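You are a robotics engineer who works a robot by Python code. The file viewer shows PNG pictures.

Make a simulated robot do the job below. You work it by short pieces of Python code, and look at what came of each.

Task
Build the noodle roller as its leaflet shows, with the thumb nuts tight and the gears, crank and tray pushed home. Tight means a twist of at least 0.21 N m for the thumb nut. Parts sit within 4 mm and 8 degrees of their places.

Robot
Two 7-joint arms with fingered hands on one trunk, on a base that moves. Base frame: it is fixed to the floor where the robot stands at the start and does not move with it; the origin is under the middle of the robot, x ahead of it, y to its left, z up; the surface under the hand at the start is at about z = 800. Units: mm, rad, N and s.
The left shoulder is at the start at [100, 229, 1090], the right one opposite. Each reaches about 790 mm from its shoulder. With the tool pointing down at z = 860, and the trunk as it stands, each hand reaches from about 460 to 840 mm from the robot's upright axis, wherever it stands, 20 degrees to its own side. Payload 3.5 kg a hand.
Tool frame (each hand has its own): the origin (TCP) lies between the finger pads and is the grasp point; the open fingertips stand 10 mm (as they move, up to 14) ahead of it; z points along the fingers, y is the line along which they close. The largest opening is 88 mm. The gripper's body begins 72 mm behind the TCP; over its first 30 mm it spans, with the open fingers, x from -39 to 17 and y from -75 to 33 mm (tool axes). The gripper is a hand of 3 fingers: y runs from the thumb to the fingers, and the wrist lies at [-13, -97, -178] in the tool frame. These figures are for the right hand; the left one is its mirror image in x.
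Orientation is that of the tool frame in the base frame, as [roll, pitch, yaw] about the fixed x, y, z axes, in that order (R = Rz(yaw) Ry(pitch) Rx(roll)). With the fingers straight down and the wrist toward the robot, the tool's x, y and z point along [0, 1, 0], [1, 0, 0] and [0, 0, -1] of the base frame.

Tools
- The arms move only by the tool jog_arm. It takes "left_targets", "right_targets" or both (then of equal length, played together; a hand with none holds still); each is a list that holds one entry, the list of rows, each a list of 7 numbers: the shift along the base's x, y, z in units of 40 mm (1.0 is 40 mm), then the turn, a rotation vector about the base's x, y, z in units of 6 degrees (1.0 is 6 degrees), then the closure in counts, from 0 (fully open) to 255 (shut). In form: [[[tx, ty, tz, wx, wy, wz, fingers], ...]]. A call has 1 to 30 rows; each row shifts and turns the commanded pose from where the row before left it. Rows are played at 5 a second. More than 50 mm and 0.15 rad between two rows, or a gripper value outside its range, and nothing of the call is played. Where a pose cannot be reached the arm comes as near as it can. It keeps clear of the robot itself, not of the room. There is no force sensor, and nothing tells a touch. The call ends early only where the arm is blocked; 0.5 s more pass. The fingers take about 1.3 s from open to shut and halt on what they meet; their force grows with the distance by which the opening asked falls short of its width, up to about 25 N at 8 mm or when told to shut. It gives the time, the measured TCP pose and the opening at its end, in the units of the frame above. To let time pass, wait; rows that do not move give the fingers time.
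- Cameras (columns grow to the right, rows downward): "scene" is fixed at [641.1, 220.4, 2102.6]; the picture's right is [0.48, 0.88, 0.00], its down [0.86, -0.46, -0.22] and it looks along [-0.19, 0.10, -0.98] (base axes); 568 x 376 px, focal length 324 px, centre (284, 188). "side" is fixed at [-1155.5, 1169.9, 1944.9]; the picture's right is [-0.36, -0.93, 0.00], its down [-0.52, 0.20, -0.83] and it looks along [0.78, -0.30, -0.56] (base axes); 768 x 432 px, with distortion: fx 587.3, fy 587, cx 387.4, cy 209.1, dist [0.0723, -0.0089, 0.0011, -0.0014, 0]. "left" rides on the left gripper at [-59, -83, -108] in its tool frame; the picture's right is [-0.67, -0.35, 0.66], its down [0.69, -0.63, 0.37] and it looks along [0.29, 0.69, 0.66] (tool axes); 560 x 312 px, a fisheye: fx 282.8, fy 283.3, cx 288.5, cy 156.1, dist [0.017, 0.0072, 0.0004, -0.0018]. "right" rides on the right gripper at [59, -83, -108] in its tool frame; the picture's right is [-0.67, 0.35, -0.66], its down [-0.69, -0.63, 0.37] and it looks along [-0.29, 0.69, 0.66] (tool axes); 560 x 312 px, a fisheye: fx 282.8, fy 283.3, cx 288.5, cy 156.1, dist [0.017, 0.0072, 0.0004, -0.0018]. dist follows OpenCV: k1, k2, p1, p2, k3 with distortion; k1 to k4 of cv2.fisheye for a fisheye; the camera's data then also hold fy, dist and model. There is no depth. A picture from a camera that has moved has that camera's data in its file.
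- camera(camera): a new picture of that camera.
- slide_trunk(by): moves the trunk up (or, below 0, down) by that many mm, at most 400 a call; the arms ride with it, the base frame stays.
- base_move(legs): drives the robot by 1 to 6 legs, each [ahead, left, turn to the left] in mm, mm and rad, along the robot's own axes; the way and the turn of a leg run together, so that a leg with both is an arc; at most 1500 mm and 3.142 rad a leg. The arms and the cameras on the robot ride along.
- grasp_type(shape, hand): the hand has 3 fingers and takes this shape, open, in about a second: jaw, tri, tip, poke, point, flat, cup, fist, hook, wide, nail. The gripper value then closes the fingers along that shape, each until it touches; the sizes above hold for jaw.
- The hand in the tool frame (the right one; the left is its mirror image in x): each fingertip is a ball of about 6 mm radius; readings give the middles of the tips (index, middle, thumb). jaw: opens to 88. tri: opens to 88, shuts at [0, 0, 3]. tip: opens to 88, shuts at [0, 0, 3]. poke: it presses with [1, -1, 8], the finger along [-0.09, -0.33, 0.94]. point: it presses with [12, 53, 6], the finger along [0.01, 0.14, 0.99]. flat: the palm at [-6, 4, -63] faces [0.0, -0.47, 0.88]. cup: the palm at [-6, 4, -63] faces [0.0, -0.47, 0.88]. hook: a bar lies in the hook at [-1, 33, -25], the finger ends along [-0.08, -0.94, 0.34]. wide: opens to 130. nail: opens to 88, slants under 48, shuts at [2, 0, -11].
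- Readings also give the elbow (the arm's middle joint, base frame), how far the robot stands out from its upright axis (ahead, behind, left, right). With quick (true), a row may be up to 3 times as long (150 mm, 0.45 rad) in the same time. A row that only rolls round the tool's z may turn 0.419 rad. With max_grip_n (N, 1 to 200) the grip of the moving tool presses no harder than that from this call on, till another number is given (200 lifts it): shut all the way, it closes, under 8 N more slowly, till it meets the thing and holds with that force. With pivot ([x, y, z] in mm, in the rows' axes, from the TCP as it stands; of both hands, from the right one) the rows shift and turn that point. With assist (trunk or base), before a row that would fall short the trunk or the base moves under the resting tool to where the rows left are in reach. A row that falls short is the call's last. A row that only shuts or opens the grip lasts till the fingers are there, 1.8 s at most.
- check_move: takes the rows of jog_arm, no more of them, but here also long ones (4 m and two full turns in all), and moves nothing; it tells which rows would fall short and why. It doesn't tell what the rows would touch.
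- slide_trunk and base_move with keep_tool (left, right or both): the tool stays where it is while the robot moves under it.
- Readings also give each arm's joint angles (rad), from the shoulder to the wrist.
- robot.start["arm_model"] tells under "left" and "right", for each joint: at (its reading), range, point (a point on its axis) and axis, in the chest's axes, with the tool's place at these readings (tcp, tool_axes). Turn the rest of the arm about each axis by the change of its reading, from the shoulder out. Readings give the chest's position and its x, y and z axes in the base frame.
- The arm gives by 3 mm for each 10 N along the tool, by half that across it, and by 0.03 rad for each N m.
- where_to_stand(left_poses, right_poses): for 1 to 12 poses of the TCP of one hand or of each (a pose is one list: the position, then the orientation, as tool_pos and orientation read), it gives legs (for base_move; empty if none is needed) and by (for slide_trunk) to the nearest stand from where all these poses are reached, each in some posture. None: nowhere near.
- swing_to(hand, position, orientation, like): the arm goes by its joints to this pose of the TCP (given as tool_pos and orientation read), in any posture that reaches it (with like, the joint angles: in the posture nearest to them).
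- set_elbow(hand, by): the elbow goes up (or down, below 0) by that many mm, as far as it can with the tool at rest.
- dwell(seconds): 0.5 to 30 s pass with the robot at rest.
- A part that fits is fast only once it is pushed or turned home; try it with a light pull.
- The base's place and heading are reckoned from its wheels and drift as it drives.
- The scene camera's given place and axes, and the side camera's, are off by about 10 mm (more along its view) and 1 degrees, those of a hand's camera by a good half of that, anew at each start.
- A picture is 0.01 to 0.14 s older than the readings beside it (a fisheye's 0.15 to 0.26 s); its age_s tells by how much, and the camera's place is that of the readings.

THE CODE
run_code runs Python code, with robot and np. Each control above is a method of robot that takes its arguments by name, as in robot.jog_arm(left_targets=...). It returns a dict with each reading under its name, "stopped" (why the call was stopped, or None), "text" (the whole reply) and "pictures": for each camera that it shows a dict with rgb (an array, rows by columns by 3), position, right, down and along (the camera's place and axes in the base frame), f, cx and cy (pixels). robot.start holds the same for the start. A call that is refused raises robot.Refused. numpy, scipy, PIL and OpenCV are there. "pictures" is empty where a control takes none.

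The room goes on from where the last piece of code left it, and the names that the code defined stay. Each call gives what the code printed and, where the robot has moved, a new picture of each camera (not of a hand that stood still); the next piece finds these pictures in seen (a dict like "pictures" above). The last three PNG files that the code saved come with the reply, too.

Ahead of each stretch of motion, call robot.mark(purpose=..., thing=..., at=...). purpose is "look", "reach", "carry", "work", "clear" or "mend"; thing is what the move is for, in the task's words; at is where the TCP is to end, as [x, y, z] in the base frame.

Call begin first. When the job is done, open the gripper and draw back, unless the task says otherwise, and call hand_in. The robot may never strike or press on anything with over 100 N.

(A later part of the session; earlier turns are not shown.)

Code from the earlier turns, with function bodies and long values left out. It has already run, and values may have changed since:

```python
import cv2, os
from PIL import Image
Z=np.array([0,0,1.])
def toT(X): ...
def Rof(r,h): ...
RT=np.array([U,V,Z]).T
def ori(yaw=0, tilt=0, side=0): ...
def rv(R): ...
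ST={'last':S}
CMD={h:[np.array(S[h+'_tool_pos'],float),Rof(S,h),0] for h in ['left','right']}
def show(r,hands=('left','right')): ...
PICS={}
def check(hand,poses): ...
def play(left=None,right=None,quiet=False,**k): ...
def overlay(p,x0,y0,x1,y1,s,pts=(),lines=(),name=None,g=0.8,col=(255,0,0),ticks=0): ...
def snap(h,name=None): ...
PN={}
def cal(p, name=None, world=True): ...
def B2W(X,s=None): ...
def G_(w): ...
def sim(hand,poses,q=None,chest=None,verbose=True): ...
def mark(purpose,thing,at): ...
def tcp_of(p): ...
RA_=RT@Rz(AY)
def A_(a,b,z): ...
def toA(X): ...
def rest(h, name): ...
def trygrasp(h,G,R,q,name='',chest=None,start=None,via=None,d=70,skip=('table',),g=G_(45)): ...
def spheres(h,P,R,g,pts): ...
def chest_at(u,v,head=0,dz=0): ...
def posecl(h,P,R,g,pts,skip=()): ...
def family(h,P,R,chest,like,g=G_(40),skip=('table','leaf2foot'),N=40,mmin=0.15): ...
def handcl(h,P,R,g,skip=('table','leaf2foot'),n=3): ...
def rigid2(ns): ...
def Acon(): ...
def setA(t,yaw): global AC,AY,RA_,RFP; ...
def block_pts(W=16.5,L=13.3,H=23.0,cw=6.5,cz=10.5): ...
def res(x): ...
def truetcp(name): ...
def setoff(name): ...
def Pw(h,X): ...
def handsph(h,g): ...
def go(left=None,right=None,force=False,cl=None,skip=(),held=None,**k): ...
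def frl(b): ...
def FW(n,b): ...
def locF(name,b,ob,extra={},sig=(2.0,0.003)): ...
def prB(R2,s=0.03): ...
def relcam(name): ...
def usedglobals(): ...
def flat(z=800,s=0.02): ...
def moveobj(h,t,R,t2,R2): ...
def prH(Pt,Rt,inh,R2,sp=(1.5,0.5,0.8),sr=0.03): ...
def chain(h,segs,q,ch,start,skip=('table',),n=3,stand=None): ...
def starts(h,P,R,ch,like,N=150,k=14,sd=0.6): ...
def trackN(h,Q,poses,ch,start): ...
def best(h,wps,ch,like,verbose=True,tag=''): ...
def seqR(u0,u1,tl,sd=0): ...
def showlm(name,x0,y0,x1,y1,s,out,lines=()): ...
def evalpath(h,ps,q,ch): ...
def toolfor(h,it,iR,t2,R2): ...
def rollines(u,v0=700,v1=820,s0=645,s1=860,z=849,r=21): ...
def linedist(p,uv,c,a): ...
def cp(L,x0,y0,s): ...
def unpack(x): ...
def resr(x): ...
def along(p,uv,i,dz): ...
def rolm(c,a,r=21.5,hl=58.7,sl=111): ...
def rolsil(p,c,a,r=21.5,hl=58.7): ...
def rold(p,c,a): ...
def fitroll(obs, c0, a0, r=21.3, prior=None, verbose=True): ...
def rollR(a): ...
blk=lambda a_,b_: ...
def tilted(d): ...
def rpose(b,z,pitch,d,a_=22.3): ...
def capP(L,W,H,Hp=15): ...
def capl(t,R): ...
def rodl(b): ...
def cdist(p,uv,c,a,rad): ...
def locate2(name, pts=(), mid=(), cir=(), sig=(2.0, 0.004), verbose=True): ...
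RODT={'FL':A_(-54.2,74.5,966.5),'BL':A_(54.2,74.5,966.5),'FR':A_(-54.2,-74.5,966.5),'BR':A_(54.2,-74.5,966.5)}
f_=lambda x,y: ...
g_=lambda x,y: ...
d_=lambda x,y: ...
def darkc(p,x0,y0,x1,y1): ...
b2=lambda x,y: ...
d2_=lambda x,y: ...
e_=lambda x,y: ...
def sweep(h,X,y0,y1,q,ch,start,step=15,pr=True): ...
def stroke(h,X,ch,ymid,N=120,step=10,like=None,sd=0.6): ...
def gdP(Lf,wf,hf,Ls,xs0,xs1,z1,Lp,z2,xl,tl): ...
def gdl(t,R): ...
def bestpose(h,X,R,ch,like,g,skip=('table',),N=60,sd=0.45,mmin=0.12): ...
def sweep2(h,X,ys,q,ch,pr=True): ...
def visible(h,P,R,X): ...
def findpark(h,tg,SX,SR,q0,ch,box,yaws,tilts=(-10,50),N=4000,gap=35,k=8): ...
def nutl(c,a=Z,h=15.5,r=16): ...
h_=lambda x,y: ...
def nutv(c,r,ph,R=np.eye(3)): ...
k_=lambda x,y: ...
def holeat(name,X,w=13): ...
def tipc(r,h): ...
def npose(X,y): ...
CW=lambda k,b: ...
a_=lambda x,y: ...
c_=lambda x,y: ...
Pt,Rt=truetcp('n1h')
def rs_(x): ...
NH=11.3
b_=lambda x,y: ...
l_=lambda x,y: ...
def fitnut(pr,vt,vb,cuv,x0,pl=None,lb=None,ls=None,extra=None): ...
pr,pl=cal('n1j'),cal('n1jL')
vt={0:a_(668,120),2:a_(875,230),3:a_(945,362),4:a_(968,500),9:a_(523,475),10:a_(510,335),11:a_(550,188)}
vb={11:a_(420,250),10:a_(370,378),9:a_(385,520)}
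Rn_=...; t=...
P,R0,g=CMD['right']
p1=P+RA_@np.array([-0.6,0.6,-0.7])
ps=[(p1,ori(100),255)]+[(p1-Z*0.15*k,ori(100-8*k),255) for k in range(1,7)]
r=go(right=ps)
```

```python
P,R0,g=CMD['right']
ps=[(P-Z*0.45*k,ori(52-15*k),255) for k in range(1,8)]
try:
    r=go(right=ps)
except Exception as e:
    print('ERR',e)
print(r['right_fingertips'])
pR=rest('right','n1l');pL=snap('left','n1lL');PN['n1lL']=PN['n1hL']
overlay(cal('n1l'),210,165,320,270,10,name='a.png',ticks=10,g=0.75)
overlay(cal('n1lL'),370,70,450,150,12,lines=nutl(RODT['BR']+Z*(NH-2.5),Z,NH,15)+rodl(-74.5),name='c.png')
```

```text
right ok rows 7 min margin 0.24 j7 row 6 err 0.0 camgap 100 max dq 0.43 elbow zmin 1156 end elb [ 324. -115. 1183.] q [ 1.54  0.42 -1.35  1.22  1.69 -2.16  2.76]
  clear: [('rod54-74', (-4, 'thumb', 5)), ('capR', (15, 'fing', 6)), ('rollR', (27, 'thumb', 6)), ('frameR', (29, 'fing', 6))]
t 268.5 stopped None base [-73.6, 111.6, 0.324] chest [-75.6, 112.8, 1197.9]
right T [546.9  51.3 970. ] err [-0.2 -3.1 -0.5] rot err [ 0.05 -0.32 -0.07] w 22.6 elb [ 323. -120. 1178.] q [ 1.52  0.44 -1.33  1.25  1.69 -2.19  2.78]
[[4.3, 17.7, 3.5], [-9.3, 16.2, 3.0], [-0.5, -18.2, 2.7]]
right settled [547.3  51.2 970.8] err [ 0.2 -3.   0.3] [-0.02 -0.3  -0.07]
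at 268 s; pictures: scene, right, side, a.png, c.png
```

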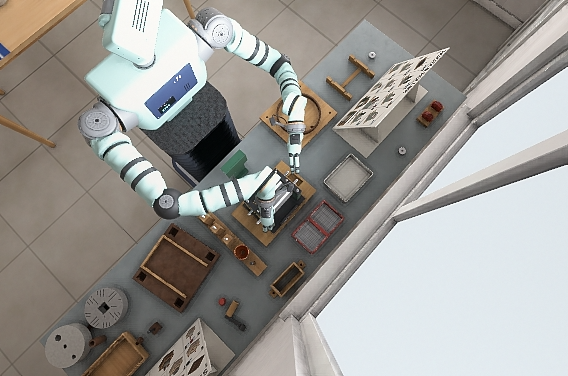

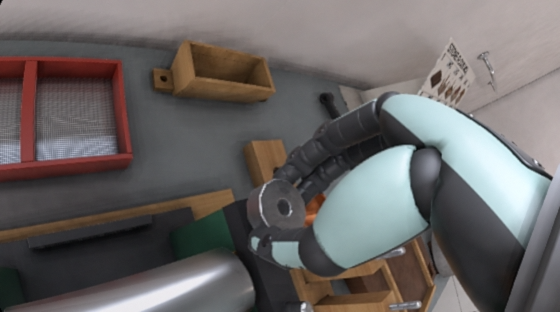

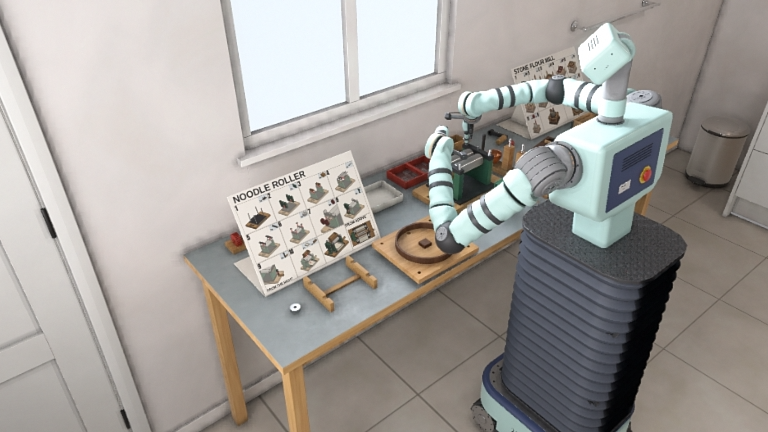

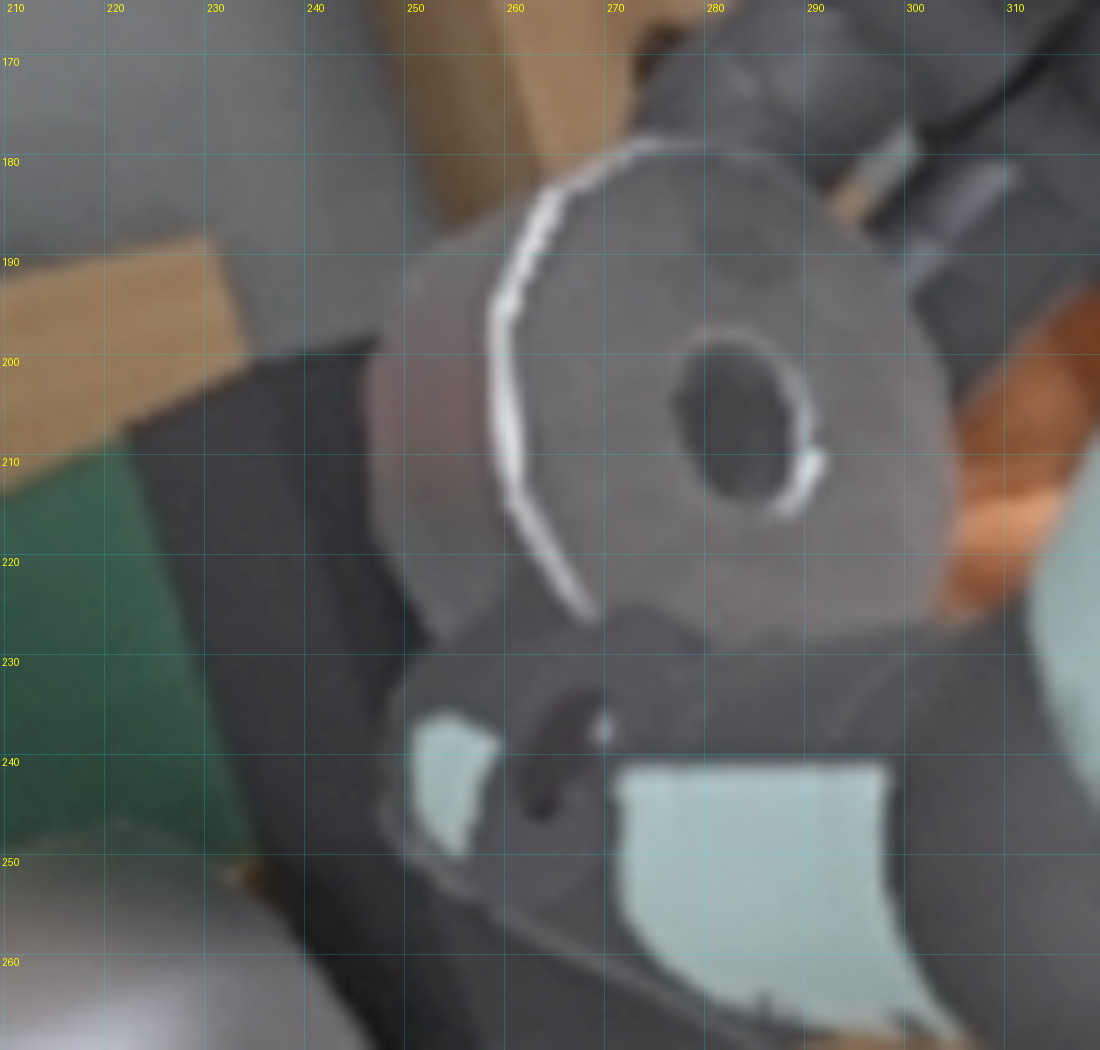

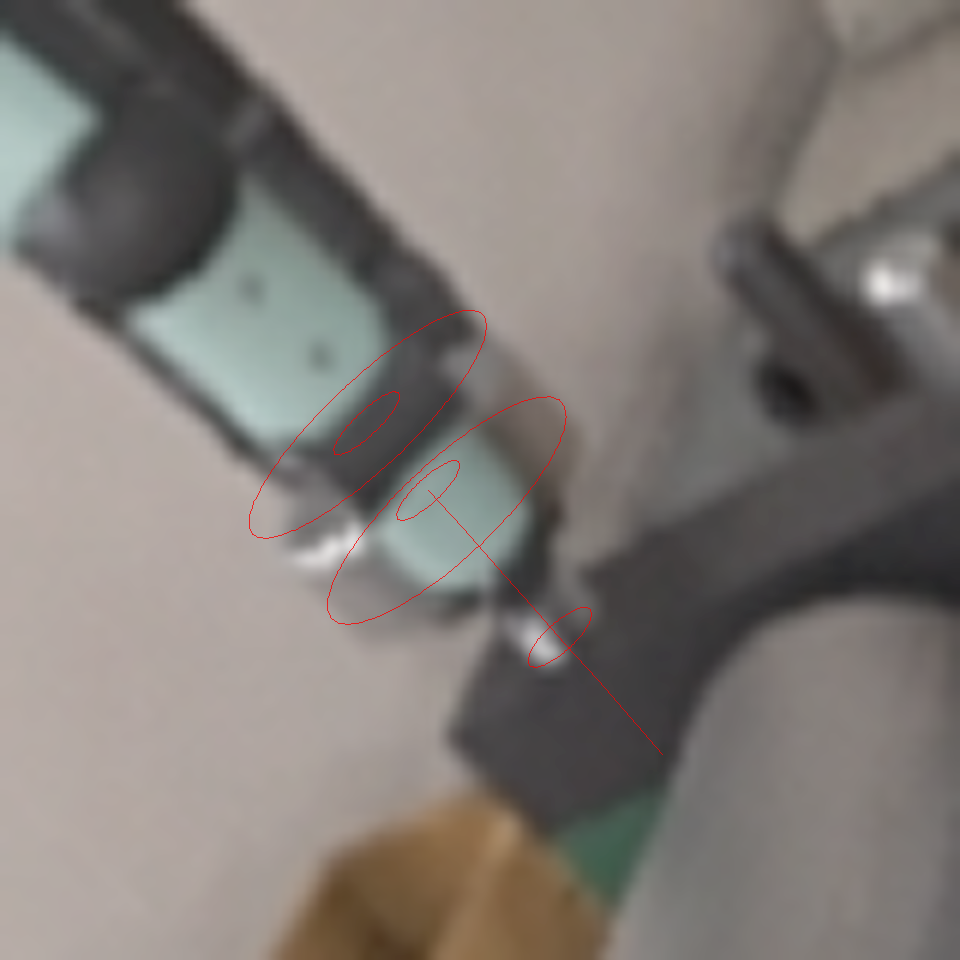

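```python
P,R0,g=CMD['right']
P=P+Z*1.0
ps=[(P,R0,G_(42))]+[(P,ori(y),G_(42)) for y in np.linspace(-53,100,9)[1:]]
t0=ST['last']['time_s']
r=go(right=ps);print(r['right_fingertips'],r['time_s']-t0)
pR=rest('right','n1m');pL=snap('left','n1mL');PN['n1mL']=PN['n1hL']
overlay(cal('n1m'),210,165,320,270,10,name='a.png',ticks=10,g=0.75)
overlay(cal('n1m'),0,0,350,312,3,name='b.png',ticks=20,g=0.7)
overlay(cal('n1mL'),370,70,450,150,12,lines=nutl(RODT['BR']+Z*(NH-5),Z,NH,15)+rodl(-74.5),name='c.png')
```

```text
right ok rows 9 min margin 0.24 j7 row 0 err 0.1 camgap 76 max dq 0.55 elbow zmin 1141 end elb [ 314. -155. 1148.] q [ 1.35  0.5  -0.93  0.82  2.34 -1.68 -0.77]
  clear: [('rod54-74', (14, 'fing', 0)), ('capR', (16, 'thumb', 2)), ('pinR', (17, 'thumb', 3)), ('rollR2', (20, 'thumb', 2))]
t 270.8 stopped None base [-73.6, 111.6, 0.324] chest [-75.3, 113.1, 1198.1]
right T [546.1  51.7 970. ] err [-1.  -2.6 -1.5] rot err [ 0.59  0.16 -0.02] w 41.5 elb [ 311. -161. 1144.] q [ 1.34  0.52 -0.91  0.85  2.34 -1.68 -0.75]
[[6.3, 27.0, 4.3], [-10.0, 26.9, 3.4], [-0.3, -28.0, 2.3]] 2.3000000000000114
right settled [547.   50.5 970.9] err [-0.2 -3.7 -0.5] [ 0.65  0.03 -0.01]
at 271 s; pictures: scene, right, side, a.png, b.png, c.png
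```

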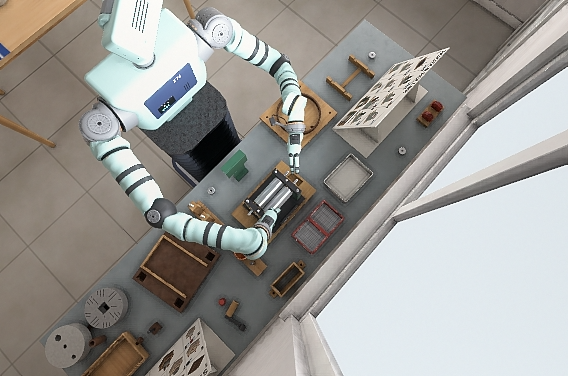

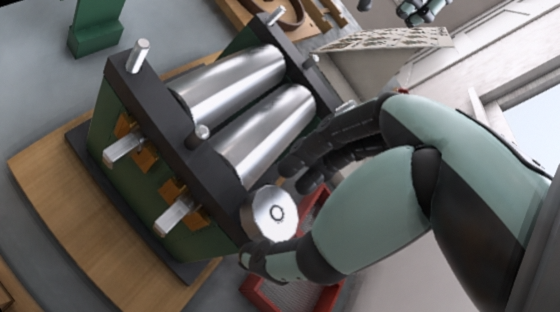

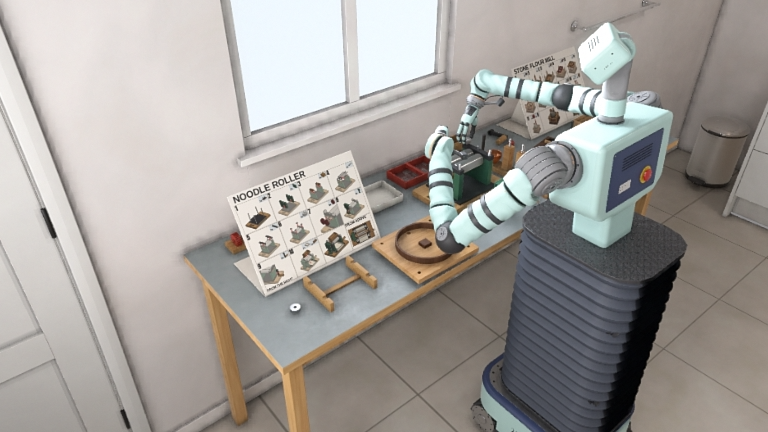

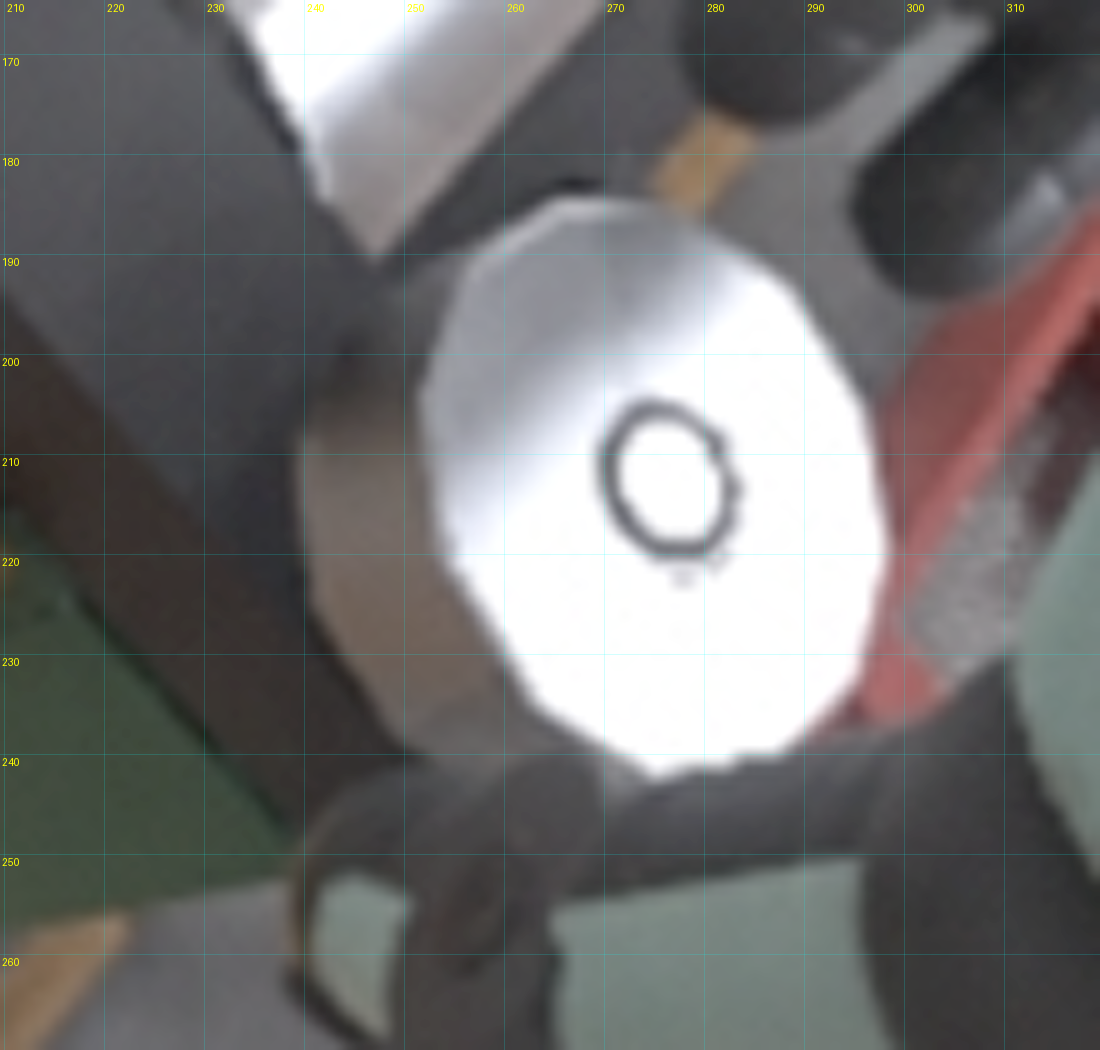

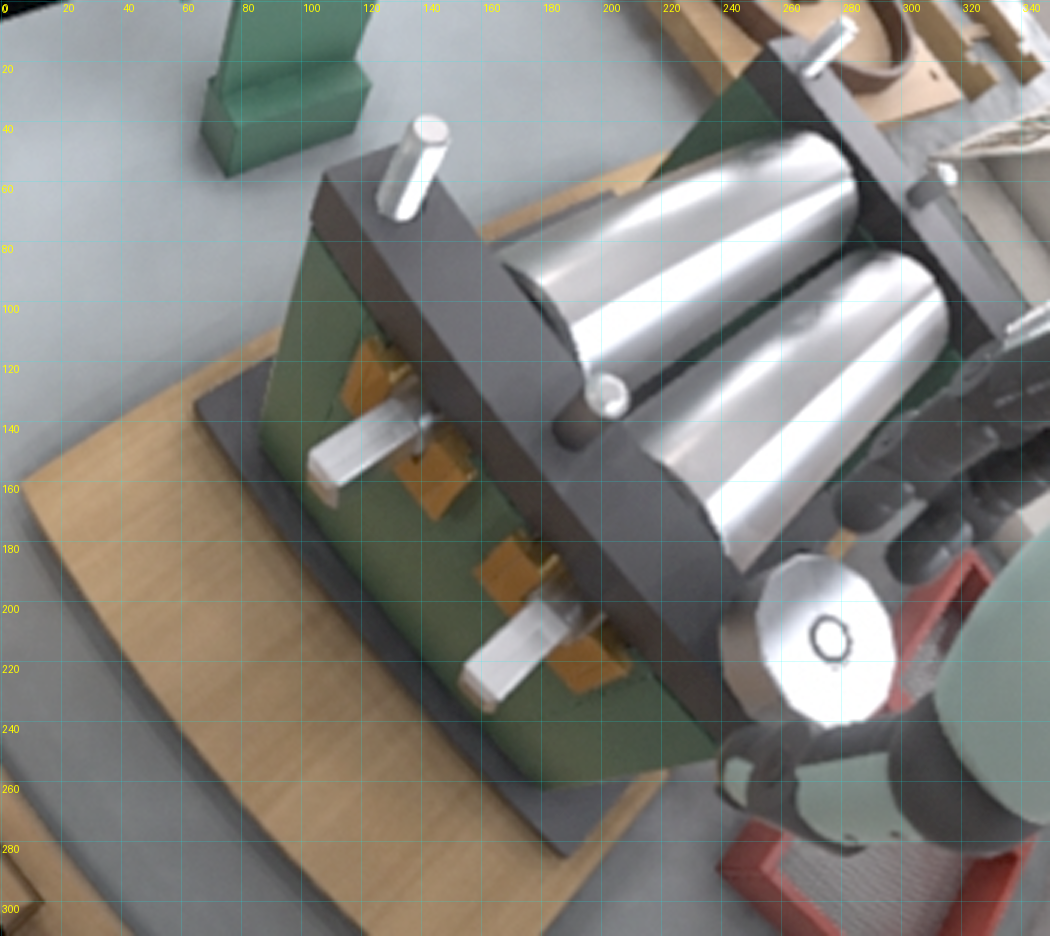

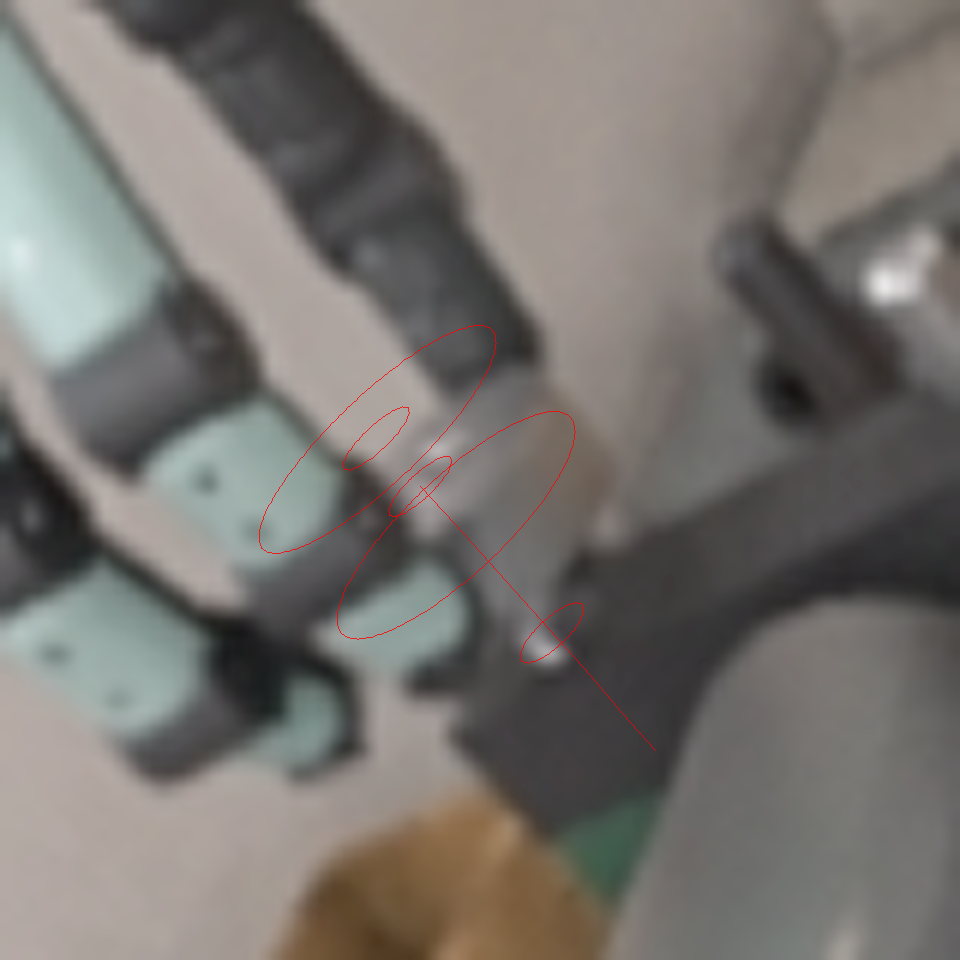

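```python
locate2('n1m',pts=[(RODT['FR'],b_(431,130),1),(RODT['FL'],b_(847,24),.6),(A_(-84,-94.6,832),b_(194,407),.7),(A_(-95,-150,825.5),b_(20,486),.6),(A_(84,-94.6,832),b_(567,859),.5),(CW('FR',-74.5),b_(324,174),.4),(A_(0,-74.5,961),b_(607,393),.4),(RODT['BR'],a_(670,479),1.5)])
pr=cal('n1m')
vt={0:a_(555,197),2:a_(793,287),3:a_(866,410),4:a_(890,550),5:a_(858,685),7:a_(655,780),8:a_(533,705),9:a_(447,562),10:a_(418,405),11:a_(465,268)};vb={10:a_(297,440),9:a_(310,610),8:a_(395,745)}
t,Rn_=fitnut(pr,vt,vb,a_(670,480),[548,53,967,151,0,0],extra=lambda c,ax:(c-RODT['BR'])[:2]*3)
Pt,Rt=truetcp('n1m');print(Rt.T@(t-Pt),toA(Pt),toA(B2W(CMD['right'][0])))
```

```text
locate n1m [ 1.4  4.5 -1.3] [ 0.15 -0.19  0.01] [-0.   0.2 -0.4  0.5  0.1 -0.9 -0.4 -0.4  0.3 -0.  -0.3  0.1 -0.1  0.5  0.2 -0.1]
[548.46  52.63 966.35 154.46   0.55  -0.31] 0.4 A [ 54.24 -74.66 966.35]
[-0.10542685 -2.23119336  2.95590602] [ 53.79474251 -72.49952681 969.32961078] [ 52.937644   -73.08339076 971.45085934]
at 271 s; pictures: none, as the robot has not moved
```

```python
def cyc(h,P,y1,y0,feed,gc=G_(16),go_=G_(40),step=20,back=True,dz_back=0):
    n=int(np.ceil((y1-y0)/step));ys=np.linspace(y1,y0,n+1)
    ps=[(P,ori(y1),gc)]+[(P-Z*feed*k/n,ori(y),gc) for k,y in enumerate(ys) if k]
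    P2=P-Z*feed;ps+=[(P2,ori(y0),gc),(P2,ori(y0),go_)]
    if back:
        n=int(np.ceil((y1-y0)/22));ps+=[(P2+Z*dz_back*k/n,ori(y),go_) for k,y in enumerate(np.linspace(y0,y1,n+1)) if k]
    return ps
P=CMD['right'][0]+RA_@np.array([-0.1,-1.2,-5.2])
ps=[(P,ori(100),G_(40))]+cyc('right',P,100,-53,0.8)
t0=ST['last']['time_s']
r=go(right=ps,max_grip_n=12);print(r['time_s']-t0)
pR=rest('right','n1n');pL=snap('left','n1nL');PN['n1nL']=PN['n1hL']
overlay(cal('n1n'),210,165,320,270,10,name='a.png',ticks=10,g=0.75)
overlay(cal('n1n'),0,0,350,312,3,name='b.png',ticks=20,g=0.7)
```

```text
right ok rows 19 min margin 0.25 j7 row 9 err 0.1 camgap 76 max dq 0.67 elbow zmin 1139 end elb [ 314. -158. 1151.] q [ 1.37  0.52 -1.    0.82  2.38 -1.64 -0.8 ]
  clear: [('rod54-74', (2, 'fing', 5)), ('capR', (10, 'fing', 9)), ('rollR2', (14, 'thumb', 12)), ('pinR', (17, 'thumb', 13))]
t 277.1 stopped None base [-73.6, 111.6, 0.324] chest [-76.4, 114.4, 1197.2]
right T [547.7  51.6 964.2] err [ 0.6 -1.5 -1.3] rot err [0.33 0.29 0.04] w 38.4 elb [ 312. -161. 1147.] q [ 1.34  0.52 -0.94  0.85  2.35 -1.66 -0.78]
6.300000000000011
right settled [546.7  50.2 964.9] err [-0.3 -2.7 -0.5] [0.42 0.19 0.12]
at 277 s; pictures: scene, right, side, a.png, b.png
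```

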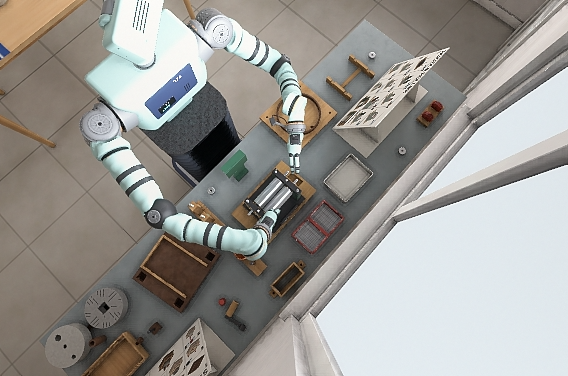

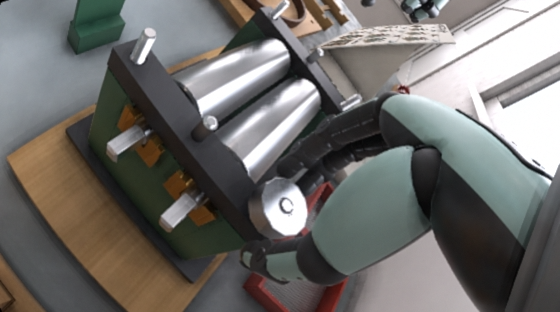

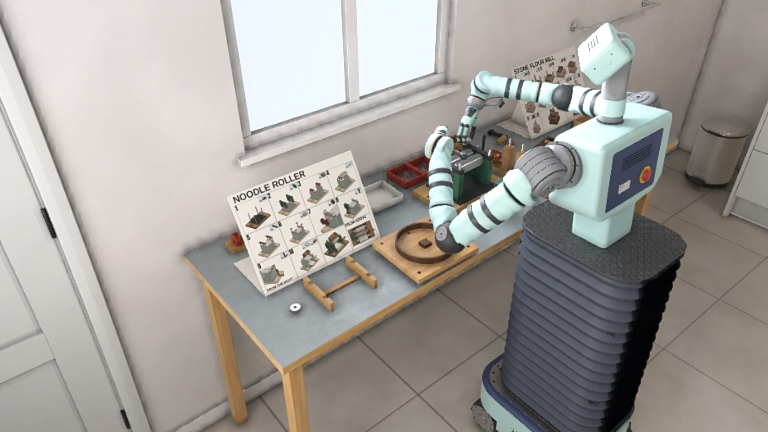

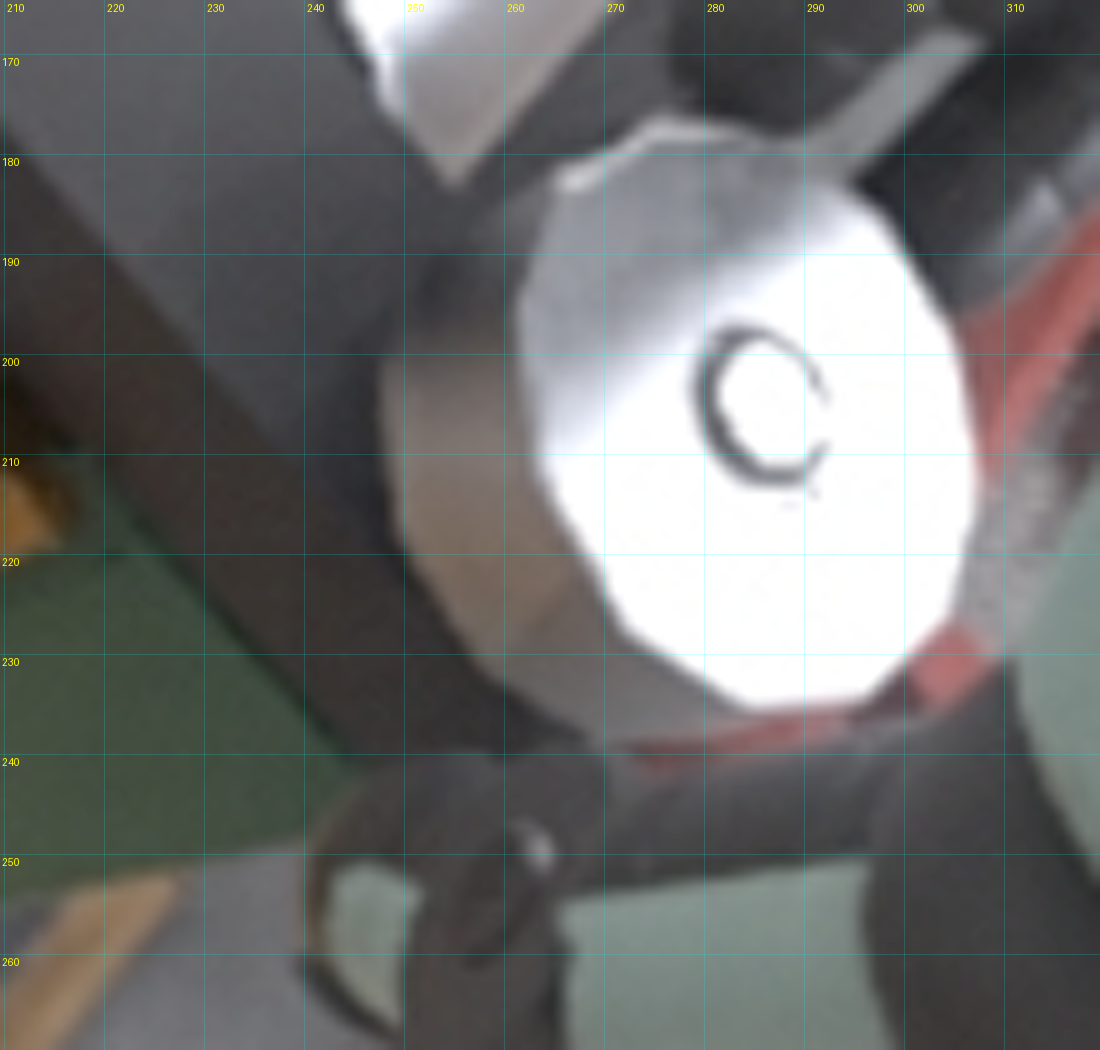

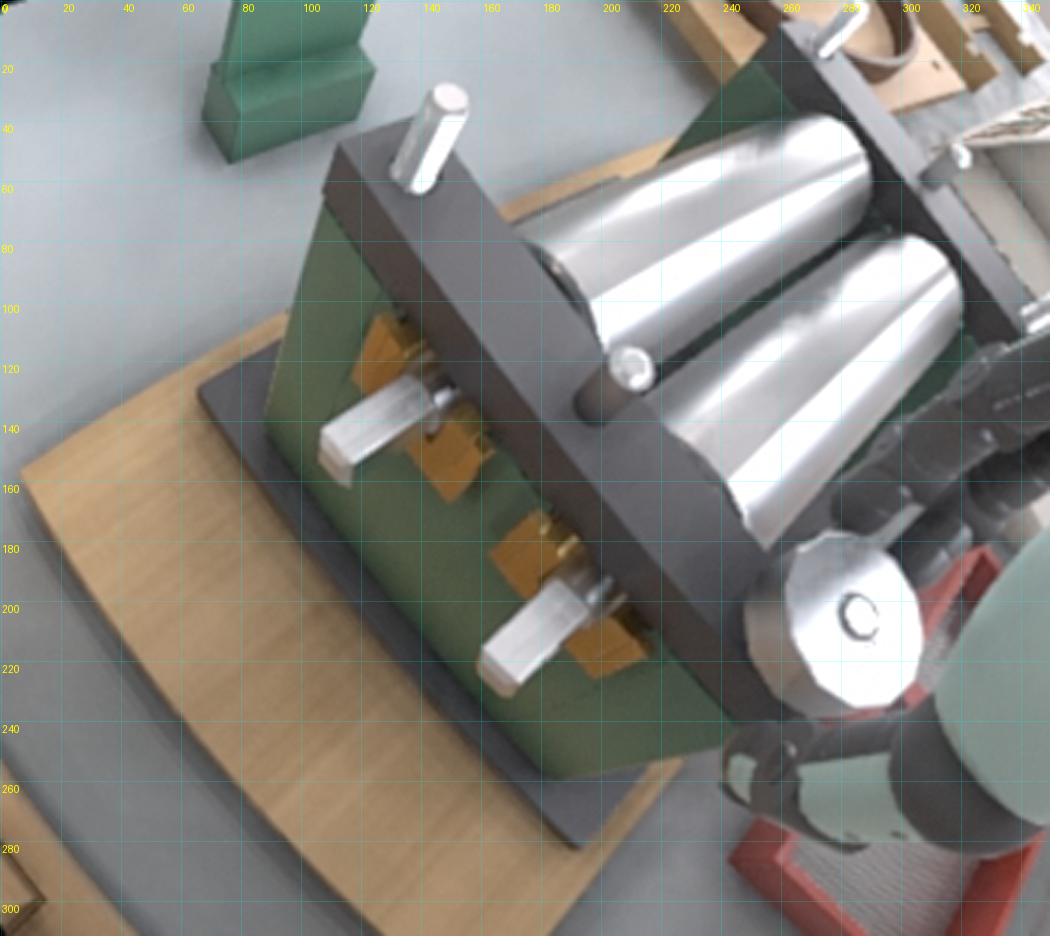

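```python
locate2('n1n',pts=[(RODT['FR'],b_(450,98),1),(A_(-84,-94.6,832),b_(198,390),.7),(A_(-95,-150,825.5),b_(19,474),.6),(A_(84,-94.6,832),b_(579,850),.5),(CW('FR',-74.5),b_(338,145),.4),(A_(0,-74.5,961),b_(630,366),.4),(RODT['BR'],a_(770,400),1.5)])
pr=cal('n1n')
vt={0:a_(648,115),2:a_(882,208),3:a_(955,335),4:a_(978,478),5:a_(950,615),6:a_(865,703),7:a_(745,712),8:a_(622,632),9:a_(540,475),10:a_(518,305),11:a_(556,172)};vb={10:a_(378,380),9:a_(395,520),8:a_(480,670),7:a_(600,742)}
t,Rn_=fitnut(pr,vt,vb,a_(758,406),[548,53,966,151,0,0],extra=lambda c,ax:(c-RODT['BR'])[:2]*3)
Pt,Rt=truetcp('n1n');print(Rt.T@(t-Pt),toA(Pt),toA(B2W(CMD['right'][0])))
```

```text
locate n1n [ 1.8  1.9 -2.4] [-0.16 -0.24  0.43] [ 0.1  0.1  0.2 -0.3 -0.1 -0.6  0.4  0.2 -0.3  0.1 -0.1  0.3 -0.1  0. ]
[548.36  52.58 965.95 153.48   0.55   0.43] 0.53 A [ 54.14 -74.7  965.95]
[ 0.48291791  0.45059695 -3.2272439 ] [ 54.66974349 -75.03683609 962.7156741 ] [ 52.83697441 -74.28333477 965.45085934]
at 277 s; pictures: none, as the robot has not moved
```

```python
def cycles(h,N,y1,y0,feed,gc=G_(16),go_=G_(38),last_back=True,Rf=None):
    Rf=Rf or ori;P=CMD[h][0].copy();ps=[];n=int(np.ceil((y1-y0)/23.8));ys=np.linspace(y1,y0,n+1)
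    for c in range(N):
        ps+=[(P+Z*0.25,Rf(y1),gc),(P,Rf(y1),gc)]
        ps+=[(P-Z*feed*k/n,Rf(y),gc) for k,y in enumerate(ys) if k];P=P-Z*feed
        ps+=[(P+Z*0.25,Rf(y0),go_),(P,Rf(y0),go_)]
        if last_back or c<N-1: ps+=[(P,Rf(y),go_) for y in ys[::-1][1:]]
    return ps
def playc(h,ps,per,**k):
    # whole cycles per call, so that a call never ends in mid stroke
    for i in range(0,len(ps),per):
        r=play(**{h:ps[i:i+per]},quiet=True,**k)
        if r['stopped']: return r
    show(r,[h]);return r
P=CMD['right'][0]
CMD0=list(CMD['right'])
ps=cycles('right',5,103,-57,0.45)
ok,_=sim('right',ps);print(len(ps),check('right',ps[:18]))
t0=ST['last']['time_s']
if ok:
    r=playc('right',ps,18,max_grip_n=12);print(r['time_s']-t0)
pR=rest('right','n1o');pL=snap('left','n1oL');PN['n1oL']=PN['n1hL']
overlay(cal('n1o'),210,165,320,270,10,name='a.png',ticks=10,g=0.75)
overlay(cal('n1o'),0,0,350,312,3,name='b.png',ticks=20,g=0.7)
```

```text
right ok rows 90 min margin 0.15 j5 row 89 err 0.1 camgap 75 max dq 0.93 elbow zmin 1143 end elb [ 320. -150. 1183.] q [ 1.5   0.54 -1.38  0.76  2.71 -1.53 -0.99]
90 every row is in reach
right fingertips at the last pose, as now bent (base frame): [[483.0, 243.0, 960.0], [497.0, 251.0, 961.0], [516.0, 201.0, 960.0]]
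t 304.9 stopped None base [-73.6, 111.6, 0.324] chest [-75.9, 113.2, 1197.7]
right T [546.   51.8 960.5] err [-1.  -1.4 -2.7] rot err [0.37 0.09 0.08] w 37.2 elb [ 314. -156. 1159.] q [ 1.4   0.52 -1.09  0.78  2.48 -1.63 -0.88]
27.799999999999955
right settled [546.7  51.7 960.9] err [-0.4 -1.3 -2.3] [0.56 0.15 0.  ]
at 305 s; pictures: scene, right, side, a.png, b.png
```

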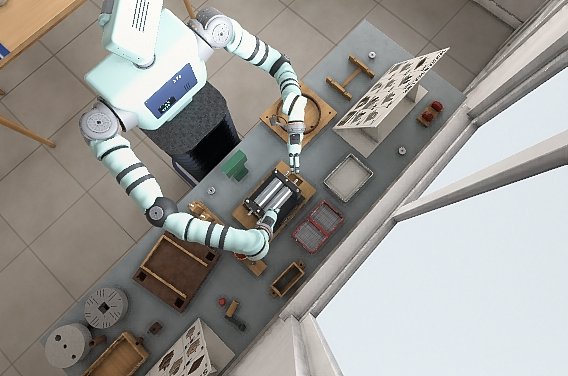

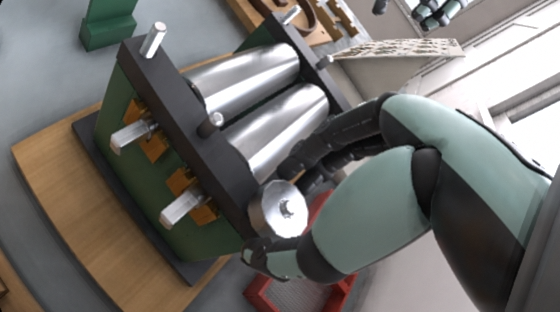

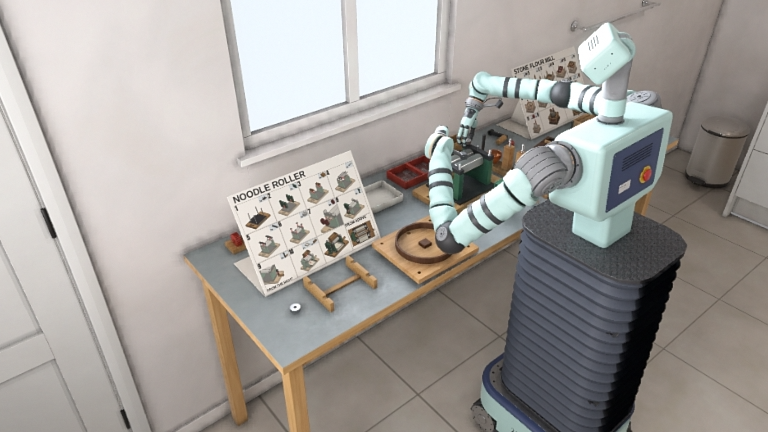

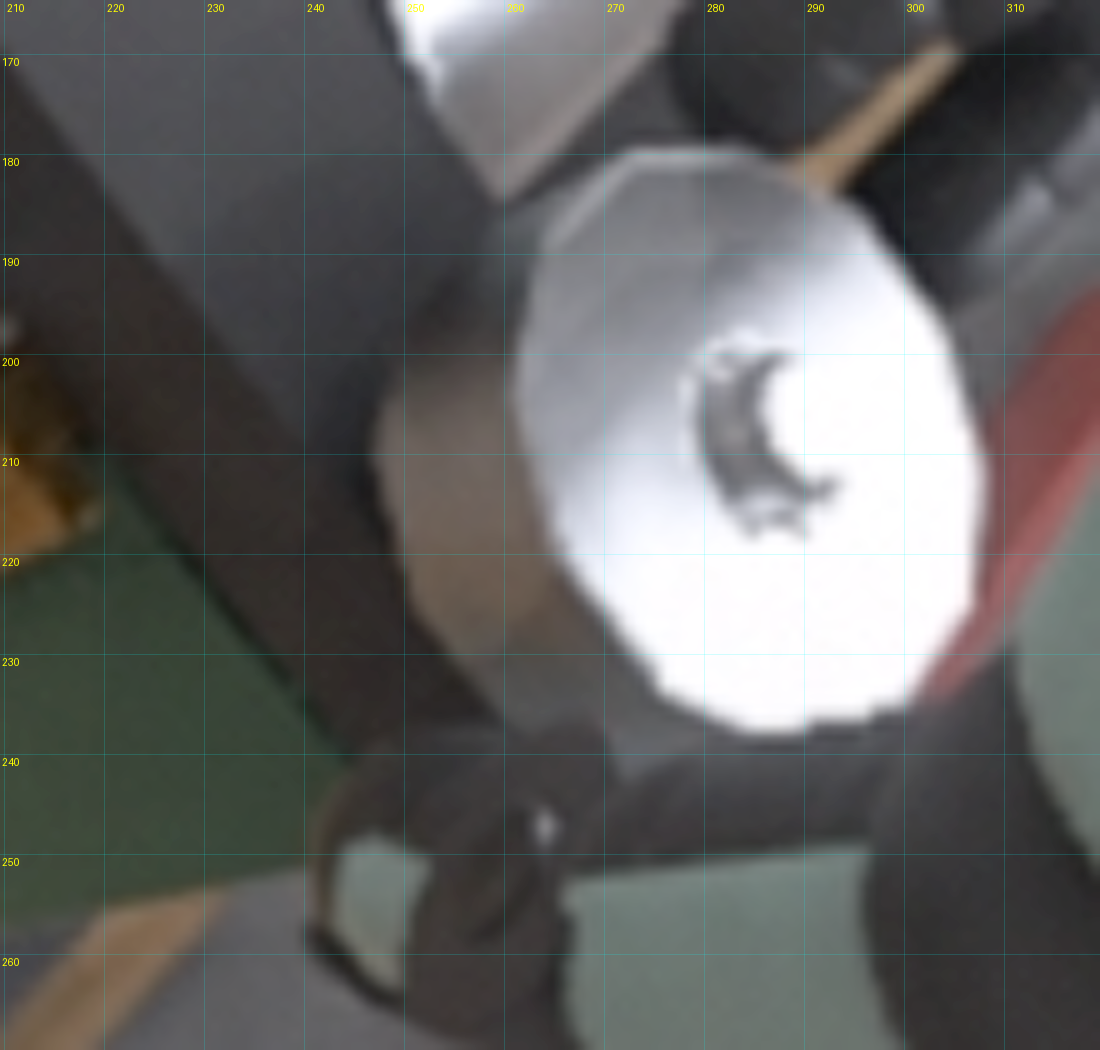

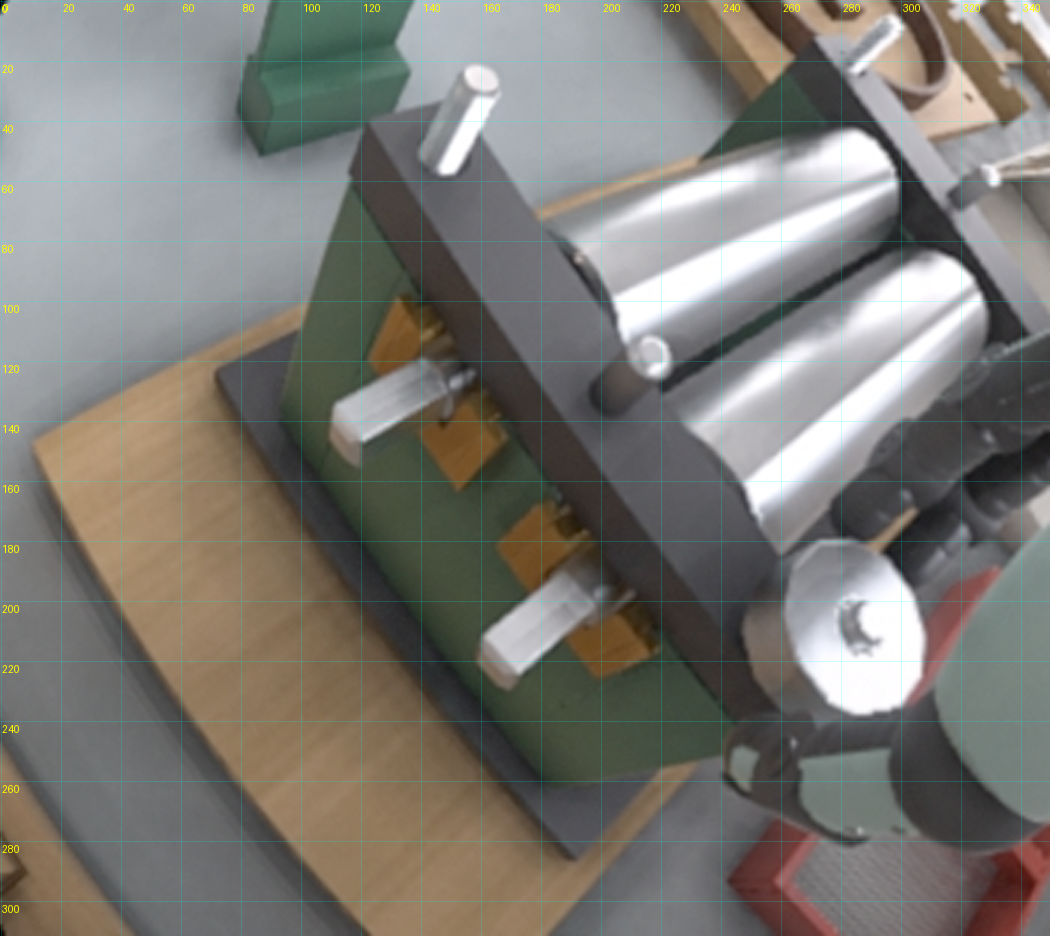

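```python
locate2('n1o',pts=[(RODT['FR'],b_(482,80),1),(RODT['FL'],b_(891,22),.5),(A_(-84,-94.6,832),b_(216,371),.7),(A_(-95,-150,825.5),b_(31,446),.6),(A_(84,-94.6,832),b_(574,861),.5),(CW('FR',-74.5),b_(367,121),.4),(A_(0,-74.5,961),b_(650,356),.4),(RODT['BR'],a_(818,418),1.0)])
pr=cal('n1o')
vt={0:a_(625,145),1:a_(740,143),2:a_(858,205),3:a_(945,322),4:a_(990,475),5:a_(975,610),7:a_(775,735),8:a_(660,690),9:a_(560,555),10:a_(513,385),11:a_(545,235)};vb={10:a_(370,455),9:a_(412,615)}
t,Rn_=fitnut(pr,vt,vb,a_(758,432),[548,53,963,160,0,0],extra=lambda c,ax:(c-RODT['BR'])[:2]*3)
Pt,Rt=truetcp('n1o');print(Rt.T@(t-Pt),toA(Pt),toA(B2W(CMD['right'][0])))
```

```text
locate n1o [ 1.4  2.2 -2.2] [-0.07 -0.19  0.09] [ 0.   0.   0.2  0.1 -0.   0.1 -0.3 -0.9  0.7 -0.2 -0.2  0.4 -0.   0.3 -0.  -0.1]
[548.13  52.77 962.79 164.8    0.72  -0.36] 0.52 A [ 53.92 -74.51 962.79]
[ 0.08846667 -1.29956738 -4.00743453] [ 53.70876633 -73.17585003 958.80014368] [ 52.83697441 -74.28333477 963.20085934]
at 305 s; pictures: none, as the robot has not moved
```

```python
def stroke_once(h,y1,y0,feed,first,gc=G_(16),go_=G_(38),Rf=None,force=12,dP=np.zeros(3),step=23.8):
    Rf=Rf or ori;P=CMD[h][0].copy();ps=[];n=int(np.ceil((y1-y0)/23.8));ys=np.linspace(y1,y0,n+1)
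    if not first:
        ya=ST['yaw'];nb=int(np.ceil((y1-ya)/23.8))
        ps+=[(P,Rf(ya),go_)]+[(P+dP*k/nb,Rf(y),go_) for k,y in enumerate(np.linspace(ya,y1,nb+1)) if k];P=P+dP
    n=int(np.ceil((y1-y0)/step));ys=np.linspace(y1,y0,n+1)
    ps+=[(P,Rf(y1),gc)]+[(P-Z*feed*k/n,Rf(y),gc) for k,y in enumerate(ys) if k]
    ok,_=sim(h,ps,verbose=False)
    if not ok: sim(h,ps);raise RuntimeError('stroke not ok')
    r=play(**{h:ps},quiet=True,max_grip_n=force);ST['yaw']=y0
    p=snap(h);e=[np.degrees(rv(R_@CMD[h][1].T))[2] for R_ in(Rof(r,h),tcp_of(p)[1])]
    print('t',r['time_s'],'err',toT(np.array(r[h+'_tool_pos'])-CMD[h][0]).round(1),'rz',np.round(e,2),'w',r[h+'_width'],tipc(r,h),'q',np.round(r[h+'_joint angles'],2),r['stopped'])
    return np.mean(e),p
ims=[]
for i in range(8):
    e,p=stroke_once('right',103 if i==0 else 100,-57,0.22,i==0);ims.append(p)
    if e>0.3: break
PICS['n1p']=p
Image.fromarray(np.vstack([np.hstack([cv2.resize(q['rgb'][160:270,220:330],None,fx=3,fy=3,interpolation=cv2.INTER_CUBIC) for q in (ims+[ims[-1]]*8)[j*4:j*4+4]]) for j in range(2)])).save('a.png')
pL=snap('left','n1pL');PN['n1pL']=PN['n1hL']
overlay(cal('n1pL'),380,80,450,150,12,lines=nutl(RODT['BR']-Z*9.5,Z,11,15),name='c.png')
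```

```text
t 307.4 err [-0.2 -0.8 -2. ] rz [-0.08 -0.2 ] w 24.8 (array([-1.2,  0.6]), 18.5) q [ 1.74  0.42 -1.73  1.2   1.87 -1.87  2.78] None
t 312.7 err [ 1.  -2.3 -1.8] rz [-0.08  0.  ] w 23.7 (array([-2. , -0.1]), 18.5) q [ 1.78  0.41 -1.8   1.2   1.91 -1.8   2.75] None
t 318.1 err [ 1.1 -2.  -2.3] rz [-0.08 -0.15] w 25.7 (array([-3.4,  0.5]), 18.6) q [ 1.82  0.4  -1.87  1.2   1.95 -1.74  2.74] None
t 323.7 err [ 1.6 -1.8 -0.6] rz [-0.08  0.03] w 23.1 (array([-2. , -0.3]), 18.4) q [ 1.82  0.4  -1.86  1.2   1.94 -1.76  2.73] None
t 329.4 err [-2.5 -4.1 -1.5] rz [0.32 0.32] w 21.3 (array([ 1.7, -0.2]), 18.1) q [ 1.81  0.4  -1.86  1.19  1.94 -1.75  2.72] None
at 329 s; pictures: scene, right, side, a.png, c.png
```

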